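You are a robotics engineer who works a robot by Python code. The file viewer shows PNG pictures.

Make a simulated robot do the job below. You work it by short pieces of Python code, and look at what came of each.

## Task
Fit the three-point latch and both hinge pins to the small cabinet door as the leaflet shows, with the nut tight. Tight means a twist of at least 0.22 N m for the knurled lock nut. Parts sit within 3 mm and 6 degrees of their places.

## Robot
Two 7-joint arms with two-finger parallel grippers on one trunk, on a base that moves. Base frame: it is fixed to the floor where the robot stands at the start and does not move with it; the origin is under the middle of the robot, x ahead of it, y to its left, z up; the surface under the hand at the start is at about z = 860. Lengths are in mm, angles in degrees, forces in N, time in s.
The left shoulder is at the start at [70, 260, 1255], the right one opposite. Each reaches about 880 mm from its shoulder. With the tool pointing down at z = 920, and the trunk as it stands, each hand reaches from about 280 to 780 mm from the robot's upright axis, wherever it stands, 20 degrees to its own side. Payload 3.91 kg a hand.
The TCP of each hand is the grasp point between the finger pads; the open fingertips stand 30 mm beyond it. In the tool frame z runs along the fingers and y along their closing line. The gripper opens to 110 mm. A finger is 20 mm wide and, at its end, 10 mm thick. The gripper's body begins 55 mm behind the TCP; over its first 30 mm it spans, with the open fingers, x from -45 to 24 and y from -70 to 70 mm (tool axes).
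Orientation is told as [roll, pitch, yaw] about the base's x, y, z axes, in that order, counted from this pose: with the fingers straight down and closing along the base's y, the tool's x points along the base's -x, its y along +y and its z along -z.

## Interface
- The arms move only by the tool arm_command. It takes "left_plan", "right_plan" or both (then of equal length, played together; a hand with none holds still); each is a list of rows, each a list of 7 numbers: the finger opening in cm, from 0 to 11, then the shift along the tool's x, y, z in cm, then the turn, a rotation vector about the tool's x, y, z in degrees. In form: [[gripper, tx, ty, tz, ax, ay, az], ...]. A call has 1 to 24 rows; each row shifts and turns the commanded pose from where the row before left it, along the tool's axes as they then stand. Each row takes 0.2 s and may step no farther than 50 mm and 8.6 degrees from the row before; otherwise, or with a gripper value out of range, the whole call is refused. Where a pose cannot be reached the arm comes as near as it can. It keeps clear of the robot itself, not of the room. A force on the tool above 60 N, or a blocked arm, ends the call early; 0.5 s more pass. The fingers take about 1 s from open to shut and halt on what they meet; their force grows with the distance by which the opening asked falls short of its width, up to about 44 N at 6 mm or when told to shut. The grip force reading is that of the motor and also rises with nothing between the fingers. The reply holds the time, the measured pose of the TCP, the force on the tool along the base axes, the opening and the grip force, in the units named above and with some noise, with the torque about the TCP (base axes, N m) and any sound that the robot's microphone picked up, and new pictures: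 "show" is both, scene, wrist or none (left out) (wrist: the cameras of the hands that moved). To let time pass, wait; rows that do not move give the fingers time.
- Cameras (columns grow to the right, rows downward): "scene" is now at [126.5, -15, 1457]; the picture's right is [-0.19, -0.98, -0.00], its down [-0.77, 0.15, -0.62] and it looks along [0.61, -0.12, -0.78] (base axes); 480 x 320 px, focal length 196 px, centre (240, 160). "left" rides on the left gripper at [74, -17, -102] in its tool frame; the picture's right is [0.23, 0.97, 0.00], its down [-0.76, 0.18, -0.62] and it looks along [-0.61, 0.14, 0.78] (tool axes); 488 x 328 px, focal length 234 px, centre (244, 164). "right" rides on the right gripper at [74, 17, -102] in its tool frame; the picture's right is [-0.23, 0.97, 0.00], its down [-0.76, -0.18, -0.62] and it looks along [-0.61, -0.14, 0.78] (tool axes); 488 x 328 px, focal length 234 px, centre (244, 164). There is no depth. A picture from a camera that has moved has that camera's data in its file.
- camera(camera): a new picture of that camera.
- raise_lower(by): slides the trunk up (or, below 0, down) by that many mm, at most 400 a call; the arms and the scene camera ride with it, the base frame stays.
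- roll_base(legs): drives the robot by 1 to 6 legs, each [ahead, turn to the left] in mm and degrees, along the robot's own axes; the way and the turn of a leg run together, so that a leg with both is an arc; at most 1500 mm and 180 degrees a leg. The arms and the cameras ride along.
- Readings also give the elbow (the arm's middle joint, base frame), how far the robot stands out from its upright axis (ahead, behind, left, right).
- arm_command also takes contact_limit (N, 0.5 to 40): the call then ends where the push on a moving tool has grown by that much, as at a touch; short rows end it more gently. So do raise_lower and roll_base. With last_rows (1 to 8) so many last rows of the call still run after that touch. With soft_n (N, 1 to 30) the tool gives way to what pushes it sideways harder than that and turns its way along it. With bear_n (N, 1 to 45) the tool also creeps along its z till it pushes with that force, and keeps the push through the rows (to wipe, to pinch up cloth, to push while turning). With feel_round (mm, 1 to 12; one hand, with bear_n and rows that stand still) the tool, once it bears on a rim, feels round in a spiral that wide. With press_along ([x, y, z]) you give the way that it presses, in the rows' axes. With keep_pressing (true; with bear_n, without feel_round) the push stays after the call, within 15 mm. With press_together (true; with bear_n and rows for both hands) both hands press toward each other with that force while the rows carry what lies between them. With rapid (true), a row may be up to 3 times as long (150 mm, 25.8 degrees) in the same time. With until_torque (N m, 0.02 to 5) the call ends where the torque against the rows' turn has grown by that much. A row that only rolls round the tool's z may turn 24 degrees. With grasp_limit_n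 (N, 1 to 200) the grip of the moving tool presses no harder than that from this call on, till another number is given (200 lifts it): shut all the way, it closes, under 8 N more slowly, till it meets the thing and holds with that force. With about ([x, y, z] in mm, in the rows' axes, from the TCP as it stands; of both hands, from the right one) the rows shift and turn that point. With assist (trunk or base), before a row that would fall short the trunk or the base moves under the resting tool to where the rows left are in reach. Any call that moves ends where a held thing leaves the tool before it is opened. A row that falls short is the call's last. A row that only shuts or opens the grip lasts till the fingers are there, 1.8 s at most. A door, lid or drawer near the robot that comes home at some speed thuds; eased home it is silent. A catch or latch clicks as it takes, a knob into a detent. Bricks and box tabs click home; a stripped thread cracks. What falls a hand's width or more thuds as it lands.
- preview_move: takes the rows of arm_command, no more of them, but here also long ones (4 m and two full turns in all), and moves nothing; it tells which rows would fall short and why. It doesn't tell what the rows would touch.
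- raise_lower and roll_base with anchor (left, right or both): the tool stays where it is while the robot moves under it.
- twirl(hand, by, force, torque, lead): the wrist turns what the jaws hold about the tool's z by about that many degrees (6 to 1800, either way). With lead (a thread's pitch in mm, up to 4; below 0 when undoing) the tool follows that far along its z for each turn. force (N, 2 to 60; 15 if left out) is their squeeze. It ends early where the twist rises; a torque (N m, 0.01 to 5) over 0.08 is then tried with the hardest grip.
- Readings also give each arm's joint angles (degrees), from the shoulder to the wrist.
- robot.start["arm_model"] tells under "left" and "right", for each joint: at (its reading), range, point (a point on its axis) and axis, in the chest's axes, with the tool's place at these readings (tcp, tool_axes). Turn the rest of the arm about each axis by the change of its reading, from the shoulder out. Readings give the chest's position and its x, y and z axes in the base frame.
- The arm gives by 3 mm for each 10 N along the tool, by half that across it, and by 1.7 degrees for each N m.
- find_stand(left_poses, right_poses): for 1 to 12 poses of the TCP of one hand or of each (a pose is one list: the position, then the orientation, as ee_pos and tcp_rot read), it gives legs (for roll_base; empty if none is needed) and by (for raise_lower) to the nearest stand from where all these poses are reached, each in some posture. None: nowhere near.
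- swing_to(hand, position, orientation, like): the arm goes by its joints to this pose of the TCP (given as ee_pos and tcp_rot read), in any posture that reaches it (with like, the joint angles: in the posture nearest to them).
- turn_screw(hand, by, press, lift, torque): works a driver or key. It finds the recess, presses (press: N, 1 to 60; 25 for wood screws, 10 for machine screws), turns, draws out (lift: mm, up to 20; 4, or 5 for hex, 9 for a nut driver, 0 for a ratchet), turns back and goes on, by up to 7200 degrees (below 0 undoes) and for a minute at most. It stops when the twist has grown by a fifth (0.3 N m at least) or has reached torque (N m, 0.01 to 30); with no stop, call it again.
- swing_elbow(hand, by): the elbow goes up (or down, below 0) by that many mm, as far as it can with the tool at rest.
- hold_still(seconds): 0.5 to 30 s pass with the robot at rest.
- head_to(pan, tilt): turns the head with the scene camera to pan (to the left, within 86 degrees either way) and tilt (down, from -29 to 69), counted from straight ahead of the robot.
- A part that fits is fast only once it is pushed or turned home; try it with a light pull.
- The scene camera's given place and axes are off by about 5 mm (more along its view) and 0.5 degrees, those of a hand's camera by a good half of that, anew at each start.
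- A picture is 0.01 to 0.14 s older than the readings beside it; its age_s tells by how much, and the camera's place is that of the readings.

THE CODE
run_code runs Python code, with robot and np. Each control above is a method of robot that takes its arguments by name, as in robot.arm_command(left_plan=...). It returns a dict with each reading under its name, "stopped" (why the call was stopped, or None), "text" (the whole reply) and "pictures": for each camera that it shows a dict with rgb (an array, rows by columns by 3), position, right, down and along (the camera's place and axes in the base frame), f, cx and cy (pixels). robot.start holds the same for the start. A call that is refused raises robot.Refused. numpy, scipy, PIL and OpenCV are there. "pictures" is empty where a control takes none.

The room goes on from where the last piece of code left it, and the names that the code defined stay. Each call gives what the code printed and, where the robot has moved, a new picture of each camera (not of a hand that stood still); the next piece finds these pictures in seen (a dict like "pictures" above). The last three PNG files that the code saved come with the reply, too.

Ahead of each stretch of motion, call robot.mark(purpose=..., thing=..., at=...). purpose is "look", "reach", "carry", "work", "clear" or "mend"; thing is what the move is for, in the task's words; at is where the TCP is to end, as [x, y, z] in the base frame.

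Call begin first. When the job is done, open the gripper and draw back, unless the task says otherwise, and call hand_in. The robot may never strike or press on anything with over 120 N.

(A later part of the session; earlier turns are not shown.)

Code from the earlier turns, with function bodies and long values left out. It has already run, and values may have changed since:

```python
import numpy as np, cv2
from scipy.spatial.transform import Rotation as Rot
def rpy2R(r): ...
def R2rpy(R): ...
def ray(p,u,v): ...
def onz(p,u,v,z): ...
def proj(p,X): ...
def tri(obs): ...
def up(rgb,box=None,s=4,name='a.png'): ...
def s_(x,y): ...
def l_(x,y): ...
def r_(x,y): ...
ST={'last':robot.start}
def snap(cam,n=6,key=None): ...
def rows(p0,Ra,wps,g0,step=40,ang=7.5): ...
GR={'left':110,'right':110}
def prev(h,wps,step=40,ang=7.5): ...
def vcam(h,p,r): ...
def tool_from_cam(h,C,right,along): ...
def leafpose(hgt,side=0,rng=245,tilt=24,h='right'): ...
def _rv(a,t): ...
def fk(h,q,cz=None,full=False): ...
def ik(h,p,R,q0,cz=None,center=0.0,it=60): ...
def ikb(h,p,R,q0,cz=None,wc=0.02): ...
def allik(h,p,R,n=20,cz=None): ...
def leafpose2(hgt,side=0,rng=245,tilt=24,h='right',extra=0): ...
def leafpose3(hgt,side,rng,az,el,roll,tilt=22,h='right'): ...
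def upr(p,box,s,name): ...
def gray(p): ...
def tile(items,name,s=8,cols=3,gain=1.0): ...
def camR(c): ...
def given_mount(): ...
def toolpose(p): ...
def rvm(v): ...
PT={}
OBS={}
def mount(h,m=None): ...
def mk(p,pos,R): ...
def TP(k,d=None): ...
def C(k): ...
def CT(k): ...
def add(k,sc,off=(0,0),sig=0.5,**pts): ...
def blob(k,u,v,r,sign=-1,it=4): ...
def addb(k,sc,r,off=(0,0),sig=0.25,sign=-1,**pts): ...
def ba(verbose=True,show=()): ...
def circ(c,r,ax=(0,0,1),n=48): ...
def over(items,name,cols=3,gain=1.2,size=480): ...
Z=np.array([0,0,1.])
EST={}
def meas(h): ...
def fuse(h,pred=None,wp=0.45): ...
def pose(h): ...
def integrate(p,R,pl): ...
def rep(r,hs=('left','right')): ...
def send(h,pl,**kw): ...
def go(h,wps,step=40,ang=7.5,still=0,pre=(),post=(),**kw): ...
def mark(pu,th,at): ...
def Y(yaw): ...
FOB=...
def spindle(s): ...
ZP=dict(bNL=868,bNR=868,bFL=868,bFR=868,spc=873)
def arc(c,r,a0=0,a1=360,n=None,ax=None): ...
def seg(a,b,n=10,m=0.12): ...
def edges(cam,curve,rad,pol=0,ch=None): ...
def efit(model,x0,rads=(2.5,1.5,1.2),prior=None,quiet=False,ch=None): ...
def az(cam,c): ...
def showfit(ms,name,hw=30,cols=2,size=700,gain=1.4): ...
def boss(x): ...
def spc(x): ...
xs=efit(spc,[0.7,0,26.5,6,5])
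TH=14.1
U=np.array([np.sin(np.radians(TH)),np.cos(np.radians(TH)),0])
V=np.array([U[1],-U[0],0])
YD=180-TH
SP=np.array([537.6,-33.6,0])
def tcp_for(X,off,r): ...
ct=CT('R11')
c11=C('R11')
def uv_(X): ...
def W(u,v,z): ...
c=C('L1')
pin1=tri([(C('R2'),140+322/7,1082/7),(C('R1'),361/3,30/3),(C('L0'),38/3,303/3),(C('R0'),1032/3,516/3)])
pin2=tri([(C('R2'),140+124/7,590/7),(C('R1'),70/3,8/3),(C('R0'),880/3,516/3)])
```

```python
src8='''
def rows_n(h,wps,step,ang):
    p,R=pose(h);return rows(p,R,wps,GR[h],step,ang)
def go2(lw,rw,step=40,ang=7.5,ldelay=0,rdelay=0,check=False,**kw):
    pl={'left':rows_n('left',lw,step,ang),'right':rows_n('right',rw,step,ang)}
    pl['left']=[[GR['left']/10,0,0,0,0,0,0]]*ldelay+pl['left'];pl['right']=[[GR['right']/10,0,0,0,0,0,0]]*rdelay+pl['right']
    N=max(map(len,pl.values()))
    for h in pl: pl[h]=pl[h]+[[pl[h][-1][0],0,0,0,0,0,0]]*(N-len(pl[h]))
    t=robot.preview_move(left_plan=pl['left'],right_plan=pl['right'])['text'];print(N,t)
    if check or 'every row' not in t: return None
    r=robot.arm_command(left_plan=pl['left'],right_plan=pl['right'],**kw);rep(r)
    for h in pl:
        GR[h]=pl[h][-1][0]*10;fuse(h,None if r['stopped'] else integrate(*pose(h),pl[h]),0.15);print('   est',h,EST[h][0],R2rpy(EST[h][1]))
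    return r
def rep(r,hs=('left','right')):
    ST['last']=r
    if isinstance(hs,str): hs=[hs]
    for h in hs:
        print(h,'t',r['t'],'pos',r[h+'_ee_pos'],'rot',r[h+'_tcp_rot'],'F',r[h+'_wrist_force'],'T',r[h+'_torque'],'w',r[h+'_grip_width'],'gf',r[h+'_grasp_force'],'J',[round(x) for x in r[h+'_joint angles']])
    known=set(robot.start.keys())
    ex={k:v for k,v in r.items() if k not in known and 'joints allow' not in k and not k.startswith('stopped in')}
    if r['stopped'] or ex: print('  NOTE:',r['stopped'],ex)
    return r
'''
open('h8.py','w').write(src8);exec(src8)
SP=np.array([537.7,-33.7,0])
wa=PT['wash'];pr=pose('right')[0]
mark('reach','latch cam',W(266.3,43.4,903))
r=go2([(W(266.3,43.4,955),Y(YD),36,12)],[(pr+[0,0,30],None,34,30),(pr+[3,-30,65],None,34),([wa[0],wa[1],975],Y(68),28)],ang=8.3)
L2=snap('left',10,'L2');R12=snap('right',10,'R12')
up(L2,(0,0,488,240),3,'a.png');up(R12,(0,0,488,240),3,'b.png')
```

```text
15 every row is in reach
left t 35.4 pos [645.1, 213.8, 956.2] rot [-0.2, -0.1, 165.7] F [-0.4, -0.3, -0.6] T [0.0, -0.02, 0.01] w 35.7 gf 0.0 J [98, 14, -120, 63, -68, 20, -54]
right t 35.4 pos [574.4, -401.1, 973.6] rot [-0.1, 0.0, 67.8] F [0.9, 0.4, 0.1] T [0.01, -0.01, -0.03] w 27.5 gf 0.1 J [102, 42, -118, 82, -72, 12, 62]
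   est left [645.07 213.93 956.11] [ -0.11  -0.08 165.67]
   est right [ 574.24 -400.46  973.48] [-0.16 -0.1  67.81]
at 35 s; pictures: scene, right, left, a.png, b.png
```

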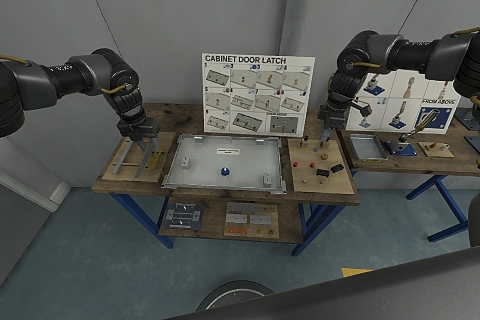

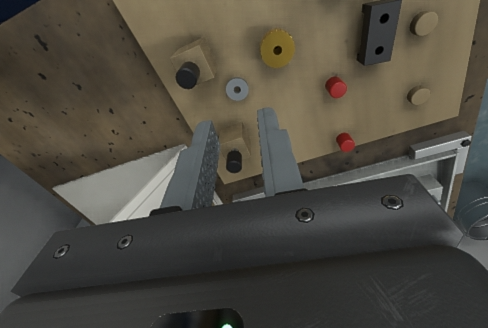

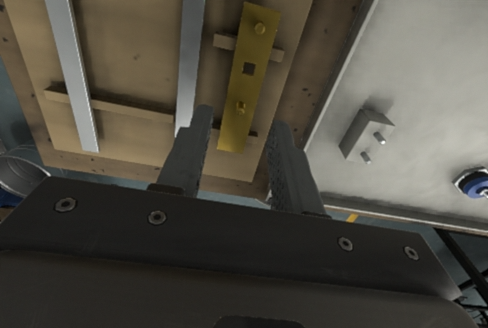

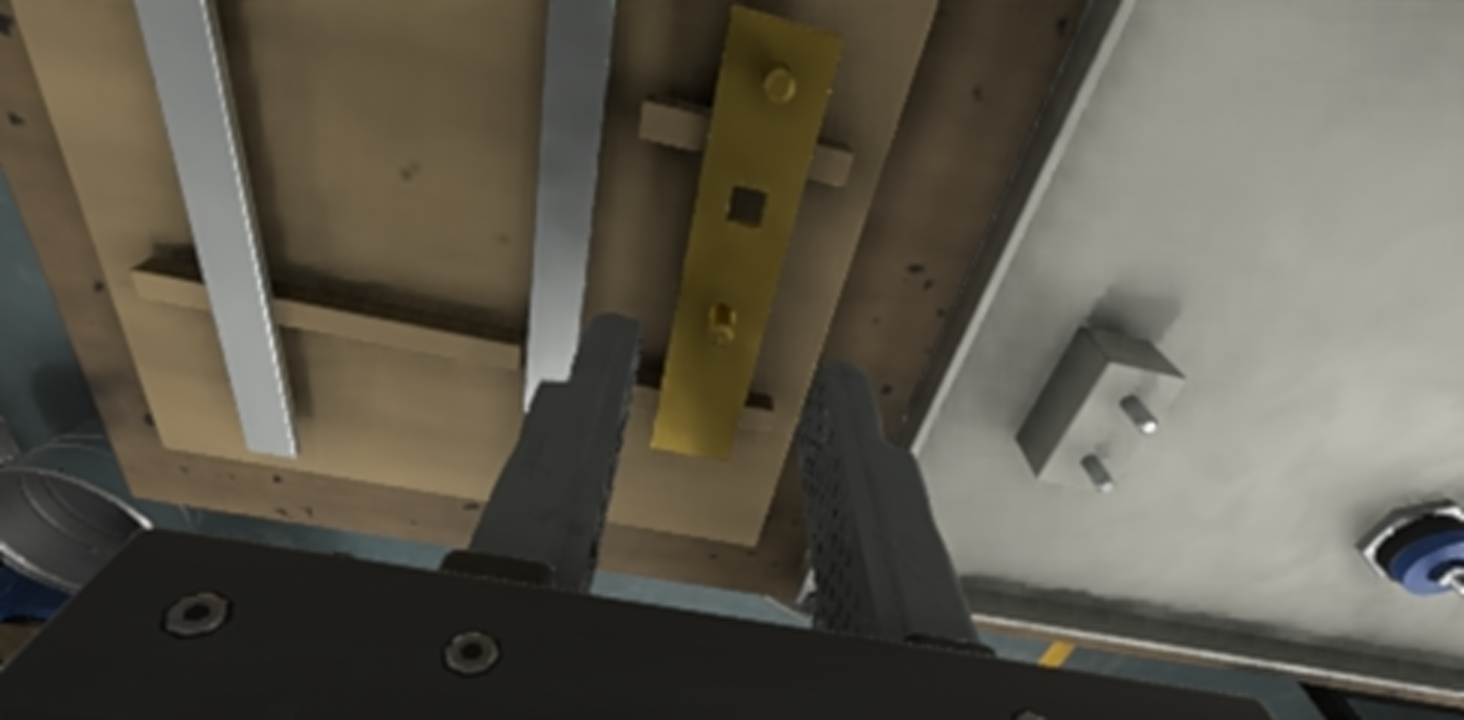

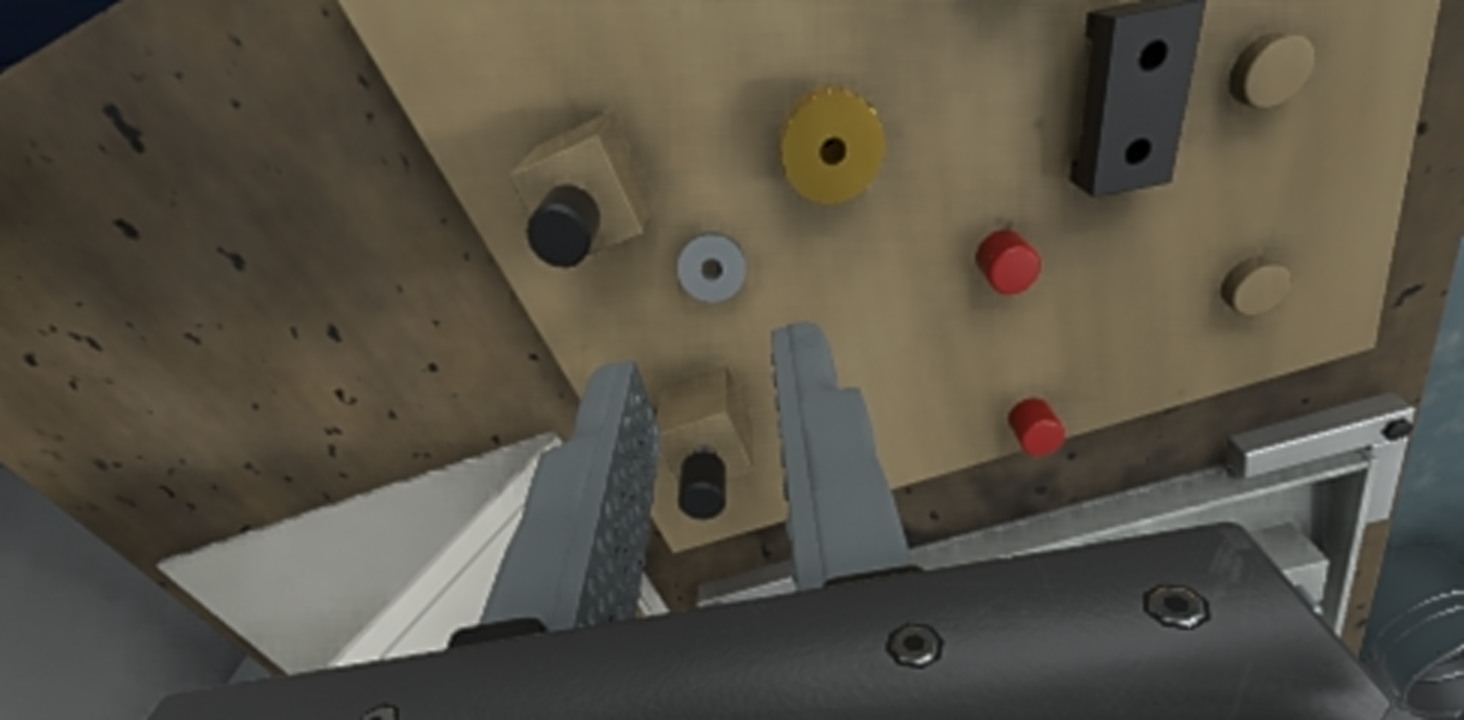

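```python
addb('R12',3,6,gB1=(1153,55),gB2=(1138,151),nut=(833,151));addb('R12',3,5,wash=(711,268))
add('R12',3,bFL=(674,553),bNL=(1376,347),sNR=(1398,429),cap2=(1014,270),cap1=(1043,437),post1=(1263,290),pin2=(557,238),pin1=(702,501),gBc2=(1171,182),gBc3=(1096,196))
add('R2',7,(140,0),pin1=(322,1082),pin2=(124,590));add('R1',3,pin1=(361,30));add('R0',3,pin1=(1032,516),pin2=(880,516));add('L0',3,pin1=(38,303))
add('L2',3,camNR=(725,459),camNL=(651,448),camFL=(733,4),camFR=(843,37),lbNR=(757,546),pL1=(1110,362),pL2=(1039,478),tL1=(1149,426),tL2=(1105,487),rA1=(248,451),rA2=(298,457))
add('L1',4,(60,0),camNL=(728,499),camFL=(811,164),camFR=(888,179),rA1=(391,506),rA2=(434,512))
addb('L2',3,10,camH=(746,205));addb('L1',4,6,(60,0),camH=(816,300))
addb('L2',3,3.5,k1=(915,269),k2=(407,171),k3=(886,389),k4=(15,119));addb('L1',4,2.5,(60,0),k1=(947,348),k2=(550,274),k3=(926,452),k4=(243,236))
ZP.update(k1=860,k2=868,k3=860,k4=860,wash=870)
FOB+=[('left',[9.55,-18.2,30],[640/3,321/3],.6),('left',[9.55,18.2,30],[819/3,361/3],.7)]
ba(False,show=('spin','camNR','camNL','camFL','camFR','camH','rA1','rA2','wash','nut','pin1','pin2','cap1','cap2'))
def Rz(a): return Rot.from_euler('z',a,degrees=True).as_matrix()
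c1,c2=C('L1'),C('L2')
def camm(x):
    O=np.array([x[0],x[1],x[2]]);A=Rz(x[3]);w_,lf,ln,hh=x[4:8];P_=lambda a,b,z=0:O+A@np.array([a,b,z]);o=[]
    for cam in (c1,c2):
        o+=[(cam,seg(P_(lf,w_),P_(-ln,w_),30)),(cam,seg(P_(lf,-w_),P_(-ln,-w_),30)),(cam,seg(P_(lf,w_),P_(lf,-w_))),(cam,seg(P_(-ln,w_),P_(-ln,-w_)))]
        o+=[(cam,seg(P_(a*hh,b*hh),P_(-b*hh,a*hh),6,.2)) for a,b in [(1,1),(-1,1),(-1,-1),(1,-1)]]
    return o
xc=efit(camm,[*PT['camH'],-TH,12,38,75,4.3]);print(uv_(xc[:3]))
showfit(camm(xc),'a.png',hw=80)
```

```text
blob moved L1 k1 1.3 0.3
left [-0.81  2.63  3.29 -0.24 -0.18  0.01] sd [0.33 0.32 0.36 0.1  0.09 0.08] at [ 72.52 -14.31 -98.83]
right [-1.11  3.71  2.99  0.39  0.    0.09] sd [0.29 0.23 0.27 0.09 0.07 0.06] at [  71.49   20.62 -101.1 ]
scene [-3.03  0.89  2.89  0.04 -0.11 -0.07] sd [3.62 3.4  1.9  0.26 0.26 0.16] at [-3.03  0.89  2.89]
L1 d [ 0.13 -0.34  0.08 -0.05 -0.02  0.  ] rms 0.28 {'camNR': [-0.5, -0.9], 'pL2': [0.7, 0.5]}
R6 d [ 0.11  0.3   0.31  0.02 -0.   -0.01] rms 0.29 {'bNL': [1.0, -0.1]}
camFL [706.96 210.92 889.65] [0.56 0.44 4.24]
camFR [699.83 187.72 877.91] [0.85 0.86 5.79]
camH [667.13 208.61 883.16] [1.81 0.39 5.77]
camNL [596.51 238.31 881.11] [3.26 0.78 4.89]
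camNR [590.88 215.6  879.62] [0.52 0.55 0.67]
cap1 [ 519.78 -293.12  879.58] [0.34 0.49 0.61]
cap2 [ 506.02 -352.66  880.08] [0.3  0.45 0.67]
nut [ 531.6  -410.89  887.11] [0.27 0.31 0.85]
pin1 [ 607.56 -361.76  919.5 ] [0.43 0.37 0.63]
pin2 [ 590.36 -438.87  916.51] [1.13 0.45 2.31]
rA1 [598.05 360.73 881.73] [1.52 1.7  2.22]
rA2 [596.52 345.12 883.38] [1.67 1.67 2.39]
spin [537.96 -33.92 895.45] [0.29 0.3  0.6 ]
wash [ 577.74 -399.47  870.1 ] [0.31 0.29 0.3 ]
fit [666.53 208.59 881.83 -14.07  12.04  37.93  74.53   4.12] n 208 of 208 rms px 0.25 sd [0.36 0.06 1.11 0.11 0.09 0.28 0.46 0.08]
[266.38  65.92 881.83]
tile 0 origin (181, 6) scale 4.375
tile 1 origin (164, 8) scale 4.375
at 35 s; pictures: a.png
```

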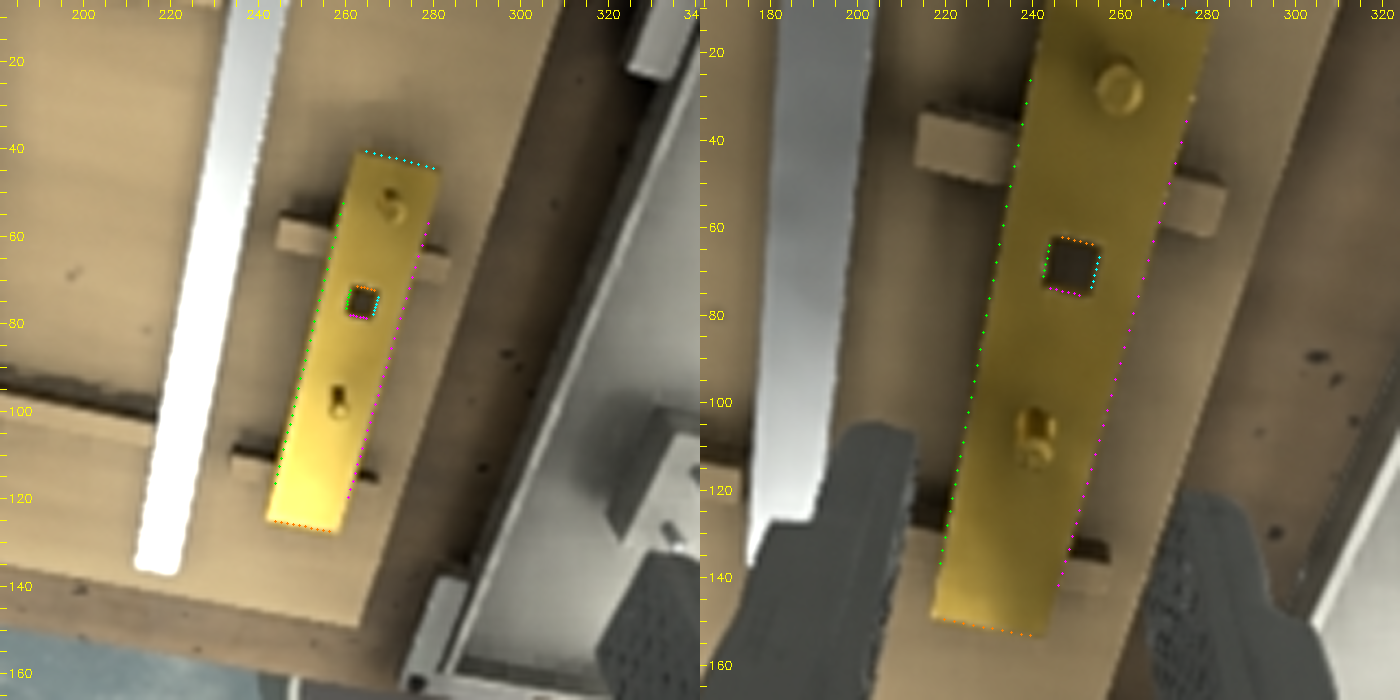

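```python
EST['left']=TP('L2');EST['right']=TP('R12')
g=W(266.4,43.6,903)
mark('reach','latch cam',g)
r=go('left',[(g+14*Z,Y(YD),36,14),(g+3*Z,Y(YD),36,5)])
L3=snap('left',8,'L3');c3=C('L3')
def camm(x,cams):
    O=np.array([x[0],x[1],x[2]]);A=Rz(x[3]);w_,lf,ln,hh=x[4:8];P_=lambda a,b,z=0:O+A@np.array([a,b,z]);o=[]
    for cam in cams:
        o+=[(cam,seg(P_(lf,w_),P_(-ln,w_),30)),(cam,seg(P_(lf,-w_),P_(-ln,-w_),30)),(cam,seg(P_(lf,w_),P_(lf,-w_))),(cam,seg(P_(-ln,w_),P_(-ln,-w_)))]
        o+=[(cam,seg(P_(a*hh,b*hh),P_(-b*hh,a*hh),6,.2)) for a,b in [(1,1),(-1,1),(-1,-1),(1,-1)]]
    return o
xc3=efit(lambda x:camm(x,[c1,c2,c3]),xc)
x3=efit(lambda x:camm(np.r_[x,xc3[4:]],[c3]),xc3[:4]);print(uv_(x3[:3]),uv_(TP('L3')[0]))
showfit(camm(np.r_[x3,xc3[4:]],[c3]),'a.png',hw=90,size=900)
```

```text
left t 36.8 pos [645.0, 213.4, 906.1] rot [-0.1, 0.2, 166.1] F [0.7, -0.6, -0.1] T [0.02, -0.03, 0.01] w 35.7 gf 0.0 J [93, 13, -121, 59, -64, 17, -54]
   est [645.05 214.16 905.94] [ -0.07   0.11 166.02]
fit [666.42 208.58 881.29 -14.06  12.1   37.97  74.77   4.07] n 312 of 312 rms px 0.27 sd [0.21 0.04 0.53 0.07 0.05 0.17 0.28 0.05]
fit [666.42 208.58 881.25 -14.06] n 104 of 104 rms px 0.27 sd [0.08 0.05 0.2  0.11]
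[266.34  65.82 881.25] [266.65  43.84 905.89]
tile 0 origin (154, 31) scale 5.0
at 37 s; pictures: scene, left, a.png
```

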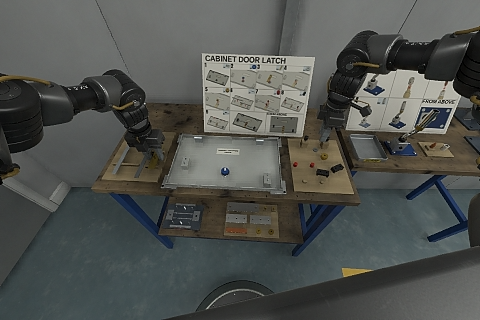

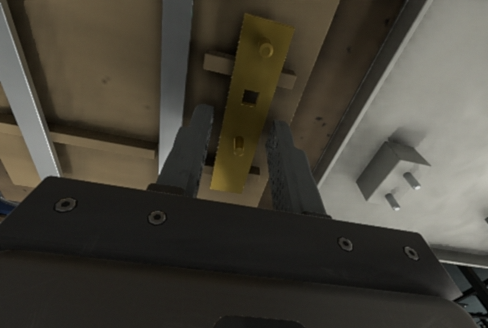

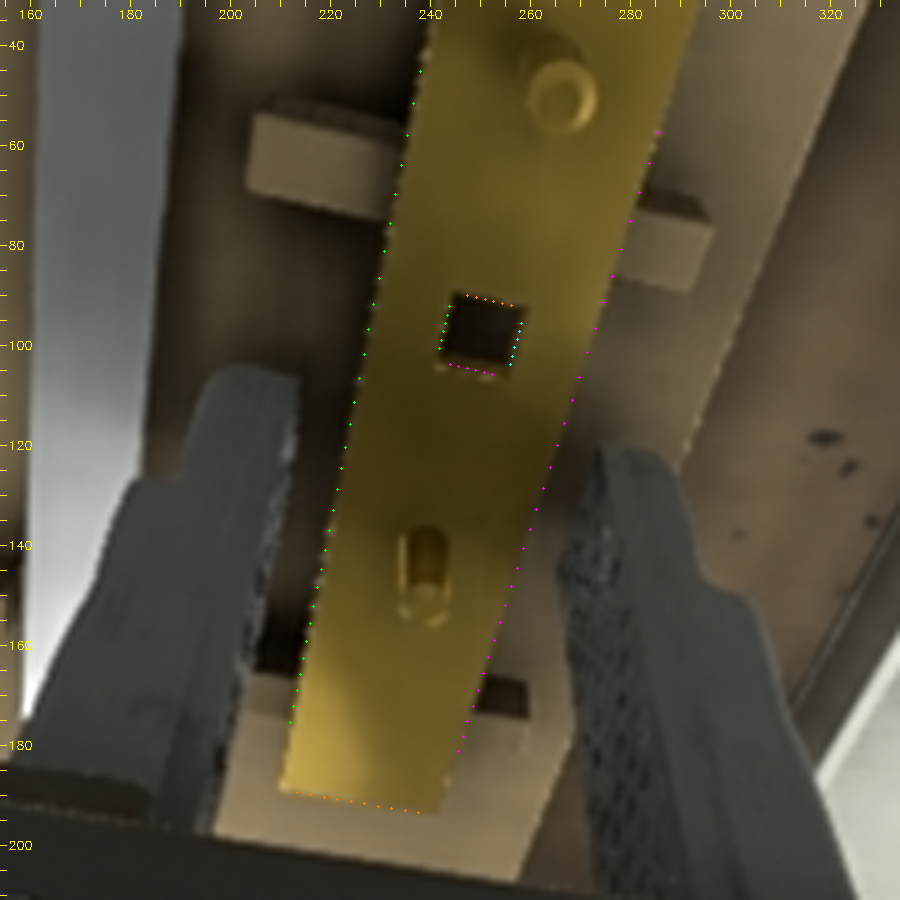

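```python
g=W(266.35,43.8,904)
r=go('left',[(g,Y(YD),36)],post=[[0]*7],grasp_limit_n=30)
mark('carry','latch cam',W(0,-22,906))
r=go('left',[(g+15*Z,None,0,15),(W(255,40,955),None,0),(W(120,0,962),None,0),(W(50,-17,942),None,0),(W(32,-22,936),None,0,10)])
L4=snap('left',10,'L4');up(L4,(0,0,488,240),3,'a.png')
ct=CT('L4')
def camt(x,cam):
    O=np.array(x[:3]);A=Rot.from_euler('zyx',x[3:6],degrees=True).as_matrix();w_,lf,ln,hh=xc3[4:8];P_=lambda a,b,z=0:O+A@np.array([a,b,z])
    o=[(cam,seg(P_(lf,w_),P_(-ln,w_),30)),(cam,seg(P_(lf,-w_),P_(-8,-w_),20)),(cam,seg(P_(lf,w_),P_(lf,-w_))),(cam,seg(P_(-ln,w_),P_(-ln,-w_)))]
    o+=[(cam,seg(P_(a*hh,b*hh),P_(-b*hh,a*hh),6,.2)) for a,b in [(1,1),(-1,1),(-1,-1),(1,-1)]]
    o[0]=(cam,seg(P_(lf,w_),P_(-8,w_),20))
    return o
xt=efit(lambda x:camt(x,ct),[22,0,22.7,0,0,0],prior=[2,2,1,2,.5,.5])
over([(ct,[10,0,22],90,[m[1] for m in camt(xt,ct)]),(C('L4'),SP+882*Z,26,[arc(SP+880*Z,13),arc(SP+895.4*Z,2.2),PT['sq1'],PT['sq2']])],'b.png',cols=2,size=720)
```

```text
left t 37.9 pos [645.1, 214.7, 903.2] rot [-0.1, 0.2, 166.1] F [-0.5, -0.3, 0.2] T [-0.03, -0.01, 0.03] w 22.9 gf 29.2 J [92, 13, -121, 59, -64, 17, -54]
   est [645.36 214.19 903.37] [ -0.06   0.1  166.01]
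left t 40.6 pos [522.5, 2.7, 937.4] rot [0.2, 0.1, 166.1] F [0.3, -0.1, -1.5] T [0.02, 0.03, -0.02] w 22.9 gf 28.9 J [96, -3, -112, 82, -68, 9, -19]
   est [522.58   3.   937.29] [  0.25   0.06 166.1 ]
fit [21.23  0.19 23.21  0.92 -0.71 -0.03] n 82 of 84 rms px 0.44 sd [0.11 0.1  0.4  0.24 0.29 0.48]
tile 0 origin (154, 29) scale 4.0
tile 1 origin (269, 61) scale 13.846
at 41 s; pictures: scene, left, a.png, b.png
```

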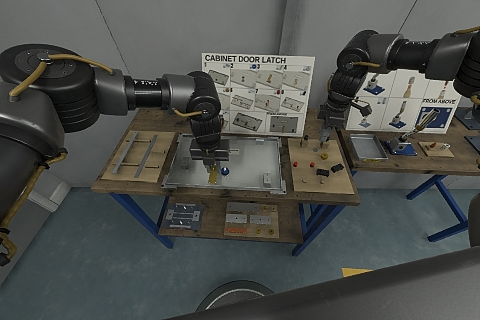

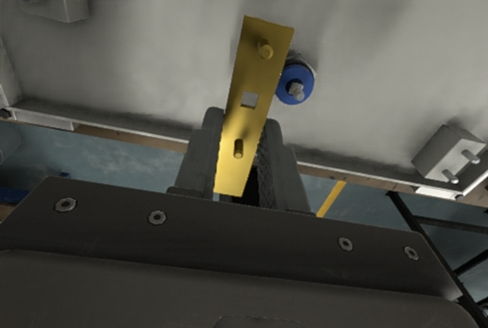

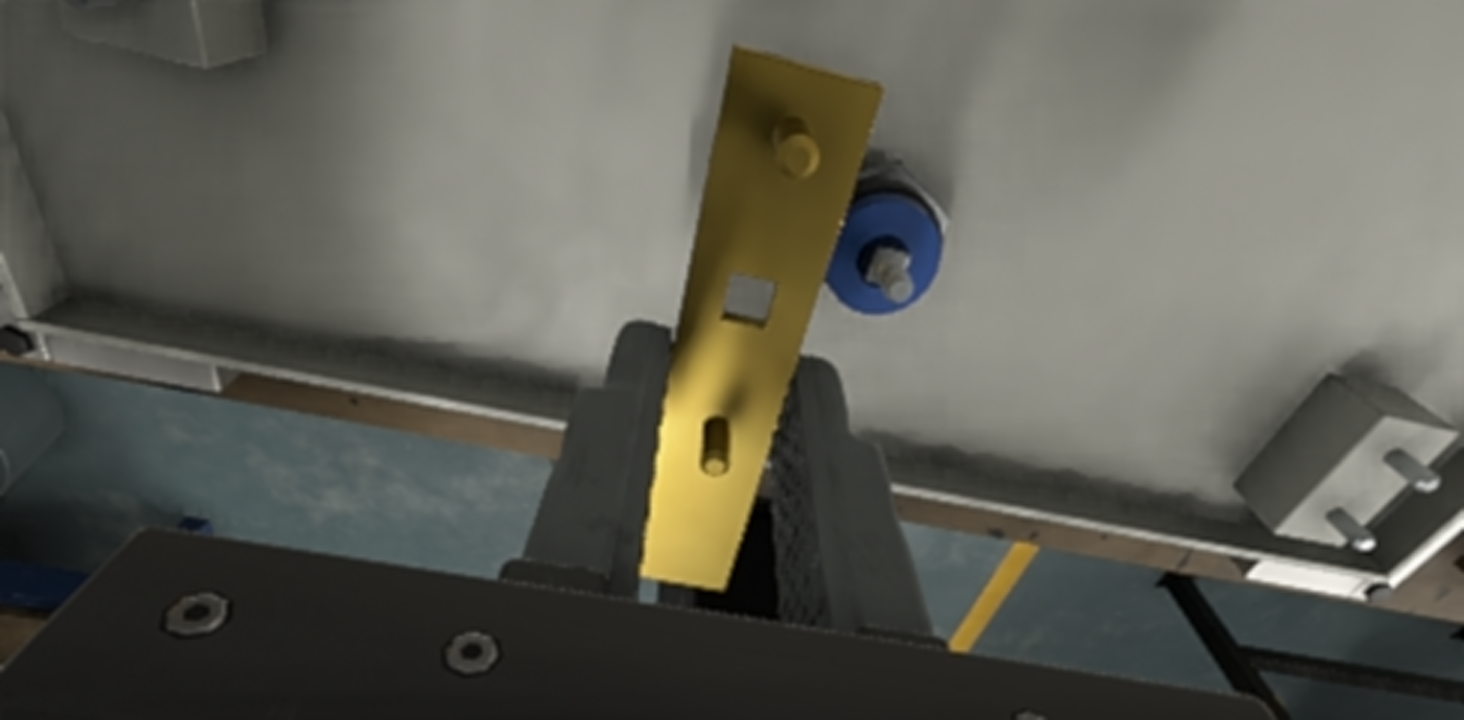

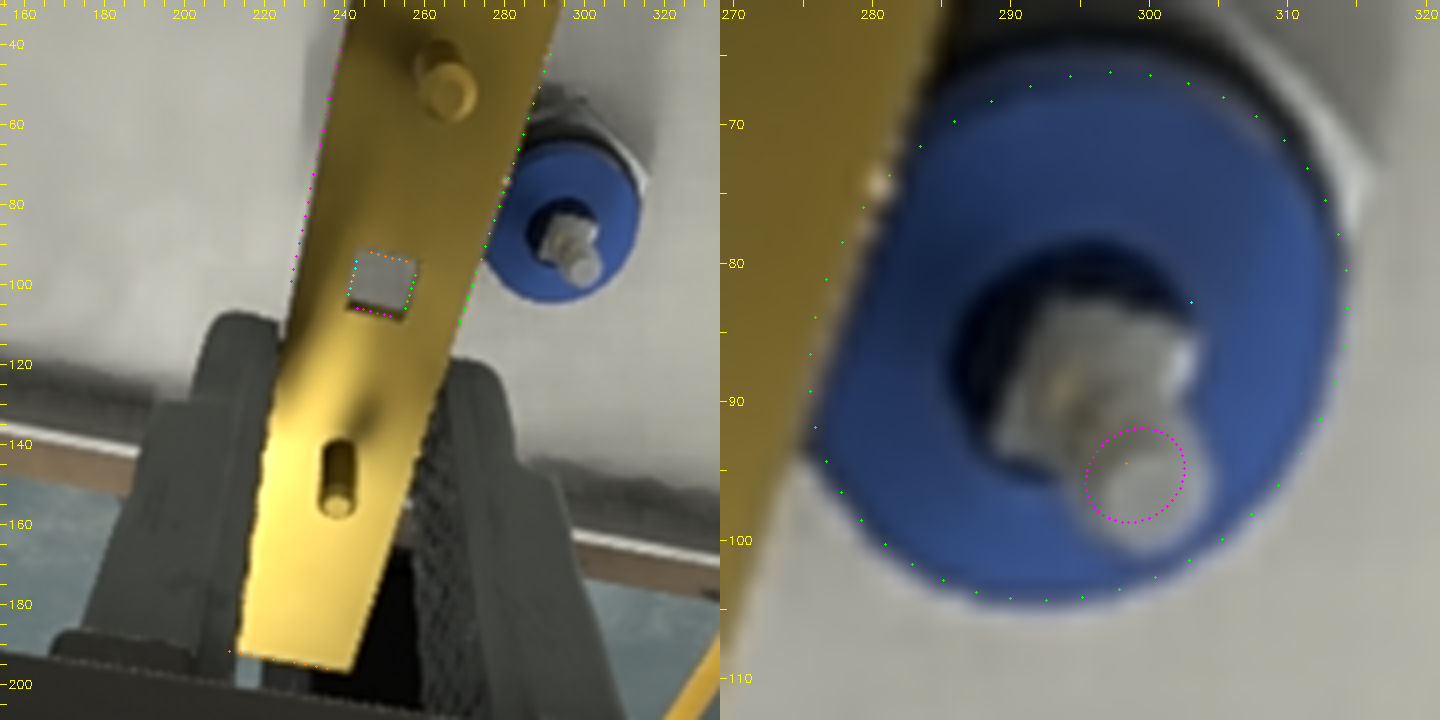

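```python
add('L4',13.846,(269,61),sig=.3,spin=(1147-720,493),sq1=(1203-720,322))
add('L4',3,tR1=(1430,483),tR2=(1366,545),sNL=(12,342),sNR=(1377,594),pR3=(1385,416),pR4=(1276,533),pL2=(206,68))
del OBS[('L4','pL2')]
ba(False,show=('spin','sq1','sq2','tR1','tR2'))
ct=CT('L4')
def camt(x,cam):
    O=np.array(x[:3]);A=Rot.from_euler('zyx',x[3:6],degrees=True).as_matrix();w_,lf,ln,hh=12.05,38,75,x[6];P_=lambda a,b,z=0:O+A@np.array([a,b,z])
    o=[(cam,seg(P_(lf,w_),P_(-ln,w_),30,.04)),(cam,seg(P_(lf,-w_),P_(-8,-w_),20)),(cam,seg(P_(-60,-w_),P_(-ln,-w_),6)),(cam,seg(P_(lf,w_,3),P_(lf,-w_,3))),(cam,seg(P_(-ln,w_),P_(-ln,-w_)))]
    o+=[(cam,seg(P_(a*hh,b*hh,z),P_(-b*hh,a*hh,z),6,.2)) for a,b,z in [(1,1,0),(-1,1,3),(-1,-1,0),(1,-1,0)]]
    return o
xt=efit(lambda x:camt(x,ct),list(xt)+[4.2],rads=(1.5,1.2),prior=[2,2,1,2,1,.5,.3])
over([(ct,[21,0,23],20,[m[1] for m in camt(xt,ct)]),(ct,[10,0,23],100,[m[1] for m in camt(xt,ct)])],'a.png',cols=2,size=720)
print(TP('L4')[0],EST['left'][0])
```

```text
left [-0.78  2.84  3.18 -0.24 -0.14  0.  ] sd [0.32 0.28 0.32 0.1  0.08 0.07] at [ 72.55 -14.5  -98.82]
right [-1.02  3.7   2.98  0.35  0.03  0.08] sd [0.28 0.22 0.26 0.09 0.07 0.05] at [  71.58   20.61 -101.1 ]
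scene [-3.1   1.21  2.87  0.06 -0.1  -0.07] sd [3.62 3.41 1.9  0.26 0.26 0.16] at [-3.1   1.21  2.87]
L0 d [ 0.07 -0.37  0.33 -0.04 -0.03 -0.01] rms 0.47 {'pR4': [-0.9, 0.9]}
L1 d [ 0.05 -0.29  0.13 -0.05  0.   -0.  ] rms 0.29 {'camNR': [-0.5, -0.9], 'pL2': [0.7, 0.5]}
L4 d [ 0.73  0.17 -0.22 -0.01 -0.04  0.02] rms 0.52 {'sNR': [0.6, -1.0], 'pR4': [-1.3, -0.2]}
R6 d [ 0.12  0.35  0.37  0.03  0.   -0.01] rms 0.32 {'bNL': [1.0, -0.0]}
spin [537.97 -34.12 895.84] [0.25 0.22 0.47]
sq1 [540.74 -38.87 882.53] [0.28 0.24 0.58]
sq2 [532.7  -36.59 882.3 ] [0.38 0.35 0.82]
tR1 [ 484.31 -175.69  896.31] [0.4  0.37 0.61]
tR2 [ 463.86 -170.66  896.5 ] [0.46 0.37 0.63]
fit [20.88  0.42 24.25  0.01 -1.08 -0.62  4.3 ] n 95 of 100 rms px 0.37 sd [0.11 0.06 0.35 0.11 0.25 1.02 0.08]
tile 0 origin (229, 81) scale 18.0
tile 1 origin (145, 18) scale 3.6
[523.26   2.98 937.12] [522.58   3.   937.29]
at 41 s; pictures: a.png
```

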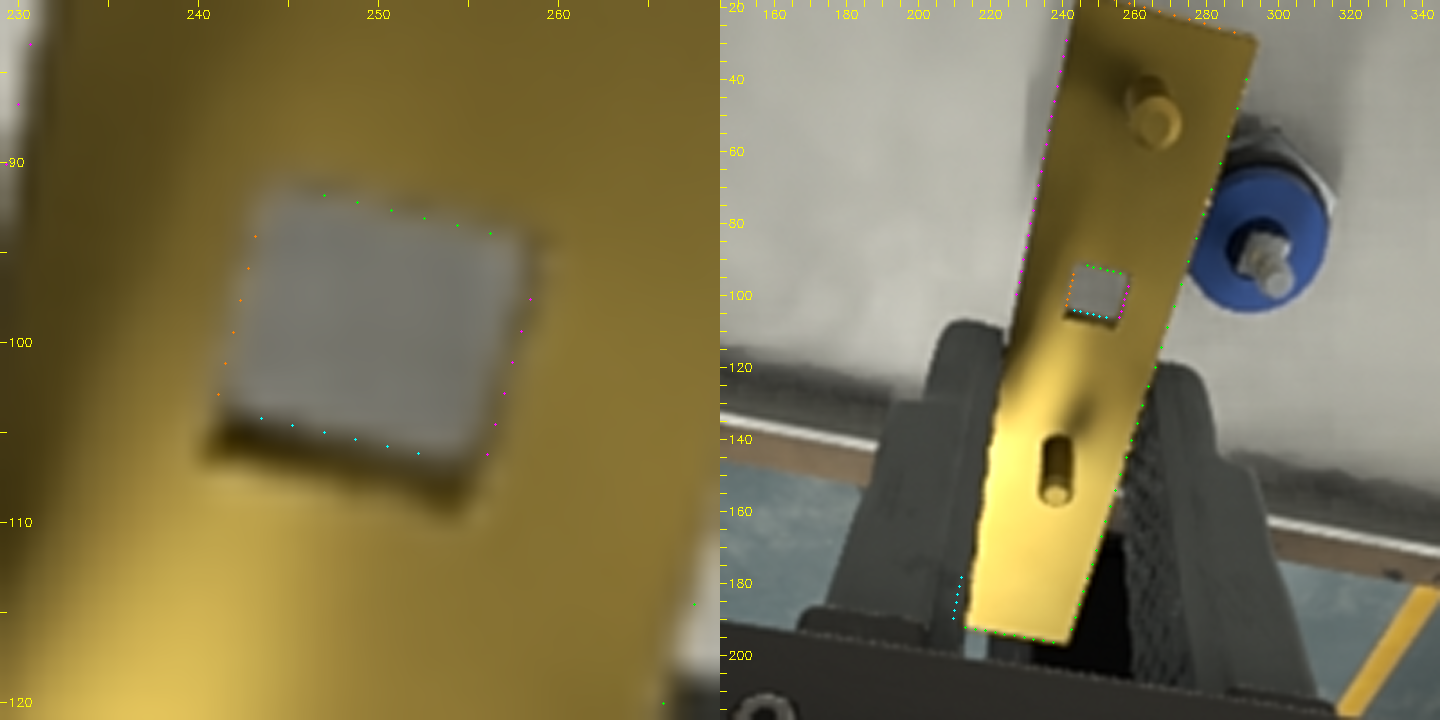

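```python
for k in [k for k in OBS if k[1]=='pR4']: del OBS[k]
SP=np.array([537.9,-34.0,0]);EST['left']=TP('L4')
offc=[21.3,0.3,26.2]
mark('carry','latch cam',tcp_for(SP+880*Z,offc,Y(YD)))
r=go('left',[(tcp_for(W(5,0,905),offc,Y(YD)),Y(YD),0,10),(tcp_for(W(0,0,899),offc,Y(YD)),Y(YD),0,3)])
L5=snap('left',10,'L5');ct=CT('L5');T,R=TP('L5');tip=R.T@(SP+895.9*Z-T);print(tip)
over([(ct,[21,0,23],16,[m[1] for m in camt(xt,ct)][5:]+[arc(tip,2.2),arc([21.3,.3,tip[2]],2.2)]),(ct,[21,0,23],16,[])],'a.png',cols=2,size=720,gain=1.6)
```

```text
left t 42.2 pos [517.6, -28.9, 925.3] rot [-0.3, 0.0, 165.5] F [-0.3, 0.4, -0.8] T [0.01, 0.02, -0.05] w 22.9 gf 28.9 J [95, -8, -113, 76, -68, 10, -19]
   est [517.48 -28.67 925.13] [ -0.13  -0.02 165.7 ]
[20.96  0.1  29.17]
tile 0 origin (233, 85) scale 22.5
tile 1 origin (233, 85) scale 22.5
at 42 s; pictures: scene, left, a.png
```

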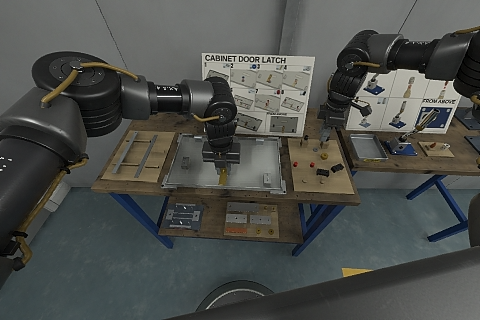

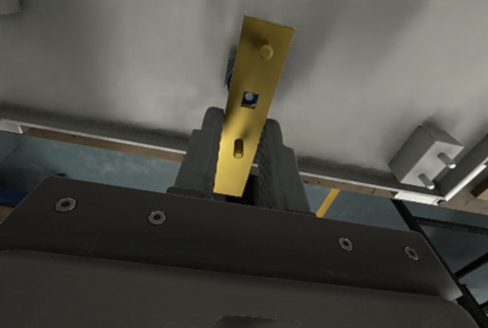

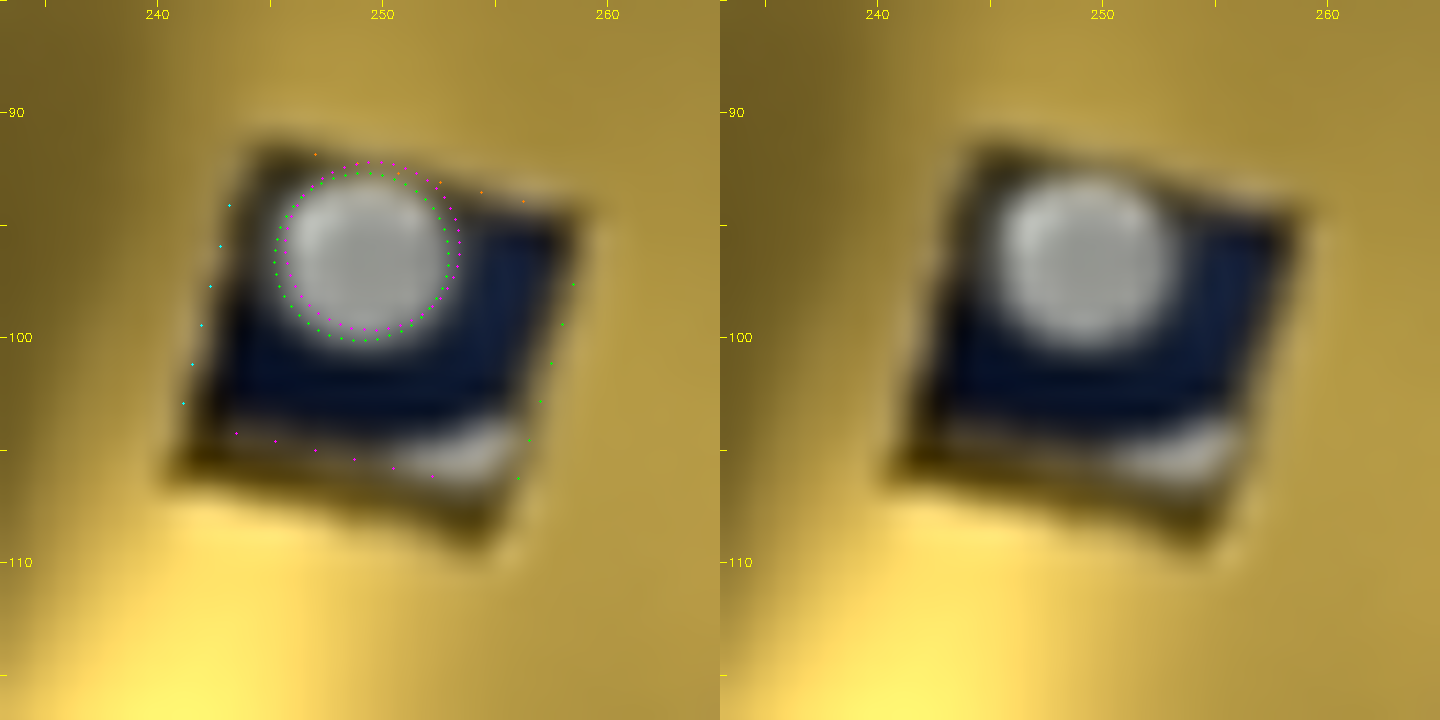

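```python
r=send('left',[[0,-.04,-.025,.15,0,0,0]]+[[0,0,0,.215,0,0,0]]*6,contact_limit=4)
L6=snap('left',10,'L6');ct=CT('L6');T,R=TP('L6');tip=R.T@(SP+895.9*Z-T);print(tip)
def sqr(c,h): return np.vstack([seg(np.array(c)+[a*h,b*h,0],np.array(c)+[-b*h,a*h,0],8,0) for a,b in [(1,1),(-1,1),(-1,-1),(1,-1)]])
over([(ct,[21,0,20],16,[arc(tip,2.2),arc([21.3,.3,tip[2]],2.2),sqr([21.3,.3,tip[2]+13.3],4)]),(ct,[21,0,20],16,[])],'a.png',cols=2,size=720,gain=1.6)
```

```text
left t 44.0 pos [516.5, -29.3, 910.5] rot [-0.3, 0.0, 165.5] F [0.1, 0.5, -0.1] T [0.01, 0.02, 0.0] w 22.9 gf 29.0 J [93, -8, -114, 76, -67, 9, -20]
   est [517.07 -28.72 910.61] [ -0.18   0.   165.63]
[21.47 -0.38 14.61]
tile 0 origin (233, 87) scale 22.5
tile 1 origin (233, 87) scale 22.5
at 44 s; pictures: scene, left, a.png
```

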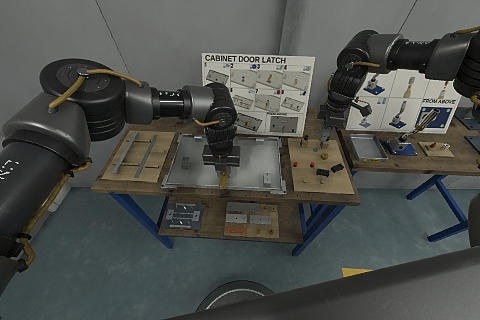

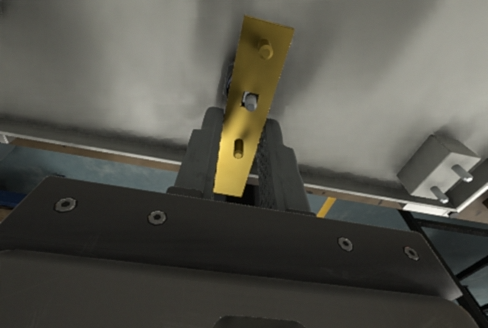

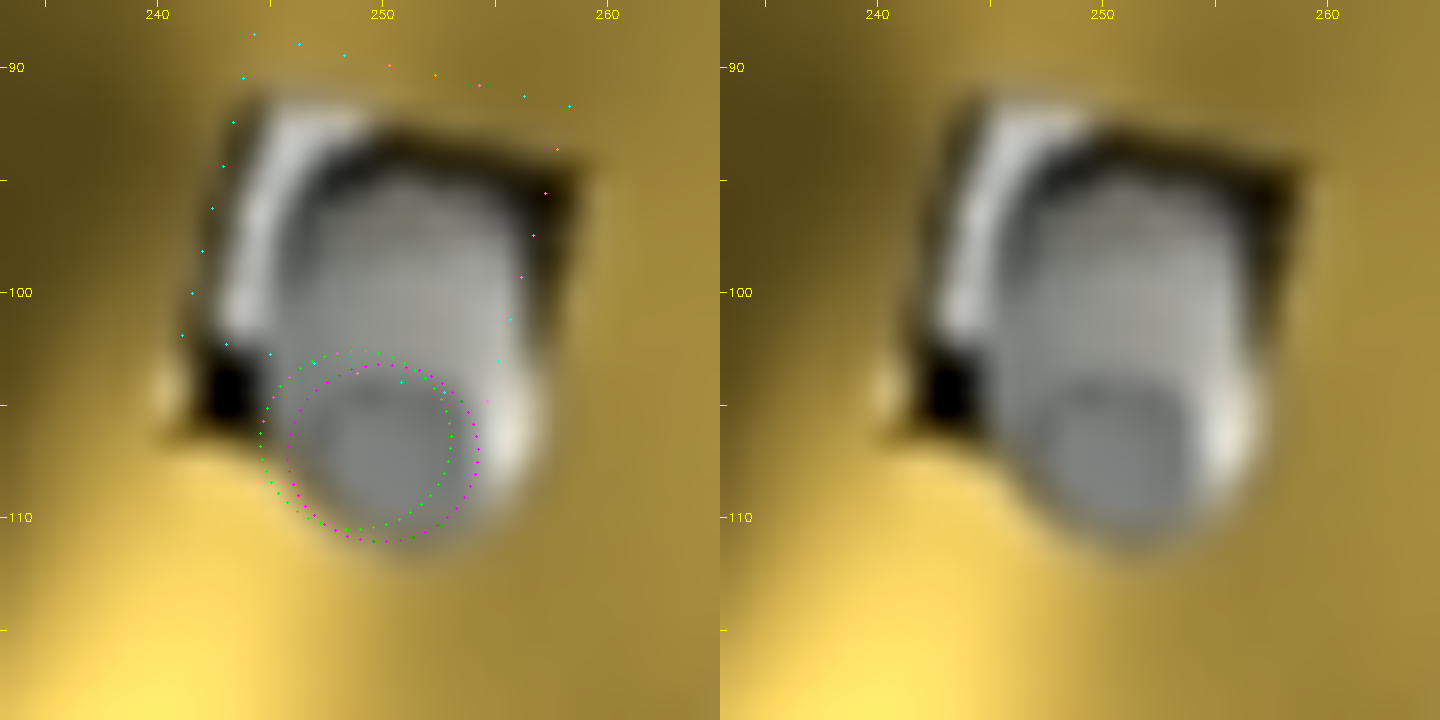

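```python
r=send('left',[[0,.01,.045,.03,0,0,0]]+[[0,0,0,.1,0,0,0]]*9,contact_limit=5)
L7=snap('left',10,'L7');ct=CT('L7');T,R=TP('L7');tip=R.T@(SP+895.9*Z-T);print(tip)
over([(ct,[21,0,20],16,[arc([21.3,.3,tip[2]],2.2),sqr([21.3,.3,tip[2]+13.3],4)]),(ct,[10,0,23],100,[m[1] for m in camt(xt,ct)])],'a.png',cols=2,size=720,gain=1.6)
```

```text
left t 46.2 pos [517.0, -28.4, 905.5] rot [-0.3, 0.1, 165.5] F [-0.3, 0.0, 0.4] T [-0.02, -0.04, 0.0] w 22.9 gf 29.4 J [93, -8, -114, 75, -67, 8, -20]
  NOTE: stopped in row 9 (left hand): the force on the tool changed by as much as was asked; the commanded pose now lies on the row's line, as far along as the tool got {}
   est [517.   -29.   906.01] [ -0.25   0.08 165.55]
[21.47 -0.33 10.14]
tile 0 origin (233, 87) scale 22.5
tile 1 origin (145, 18) scale 3.6
at 46 s; pictures: scene, left, a.png
```

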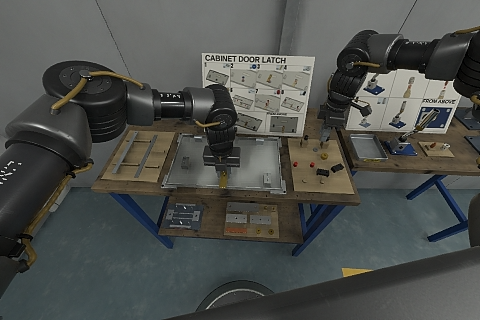

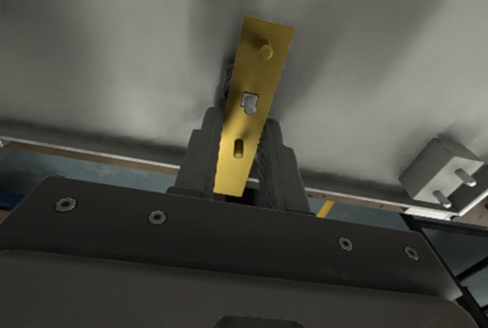

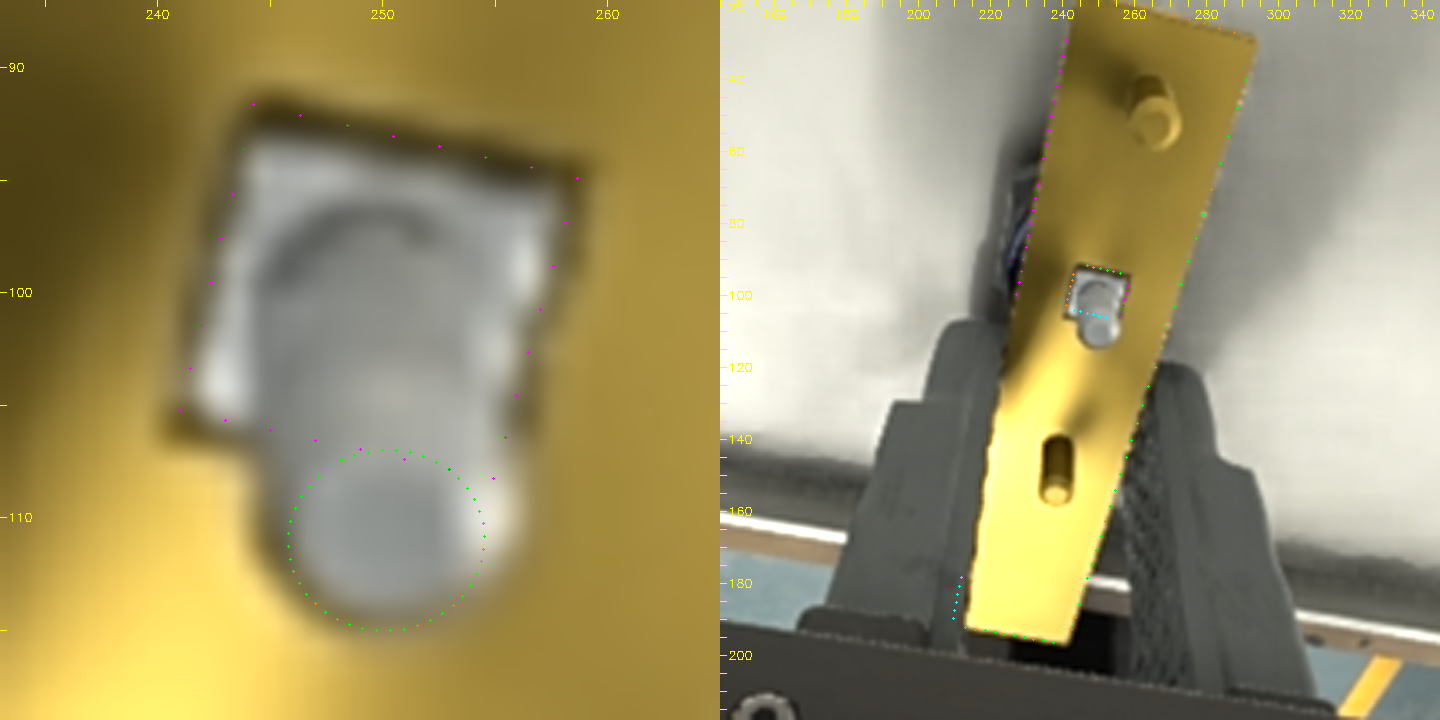

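```python
p=pose('left')[0]
mark('clear','latch cam',W(40,-10,965))
r=go('left',[(p+25*Z,None,34,25),(W(40,-10,965),Y(YD),34)],pre=[[3.4,0,0,0,0,0,0]])
L8=snap('left',10,'L8');c8=C('L8')
x8=efit(lambda x:camm(np.r_[x,xc3[4:]],[c8])[:4],[SP[0],SP[1],883,-TH])
over([(c8,W(0,-15,883),80,[m[1] for m in camm(np.r_[SP[0],SP[1],883,-TH,xc3[4:]],[c8])])],'a.png',cols=1,size=960)
```

```text
left t 47.7 pos [537.3, 7.0, 967.3] rot [-0.1, -0.2, 166.1] F [-0.1, 0.0, 0.3] T [0.04, -0.01, 0.05] w 34.2 gf 0.0 J [99, -2, -111, 79, -71, 13, -22]
   est [537.2    7.57 966.68] [ -0.09  -0.23 166.1 ]
fit [537.09 -34.58 884.38 -15.37] n 63 of 80 rms px 0.35 sd [0.27 0.32 1.15 0.2 ]
tile 0 origin (208, 29) scale 6.0
at 48 s; pictures: scene, left, a.png
```

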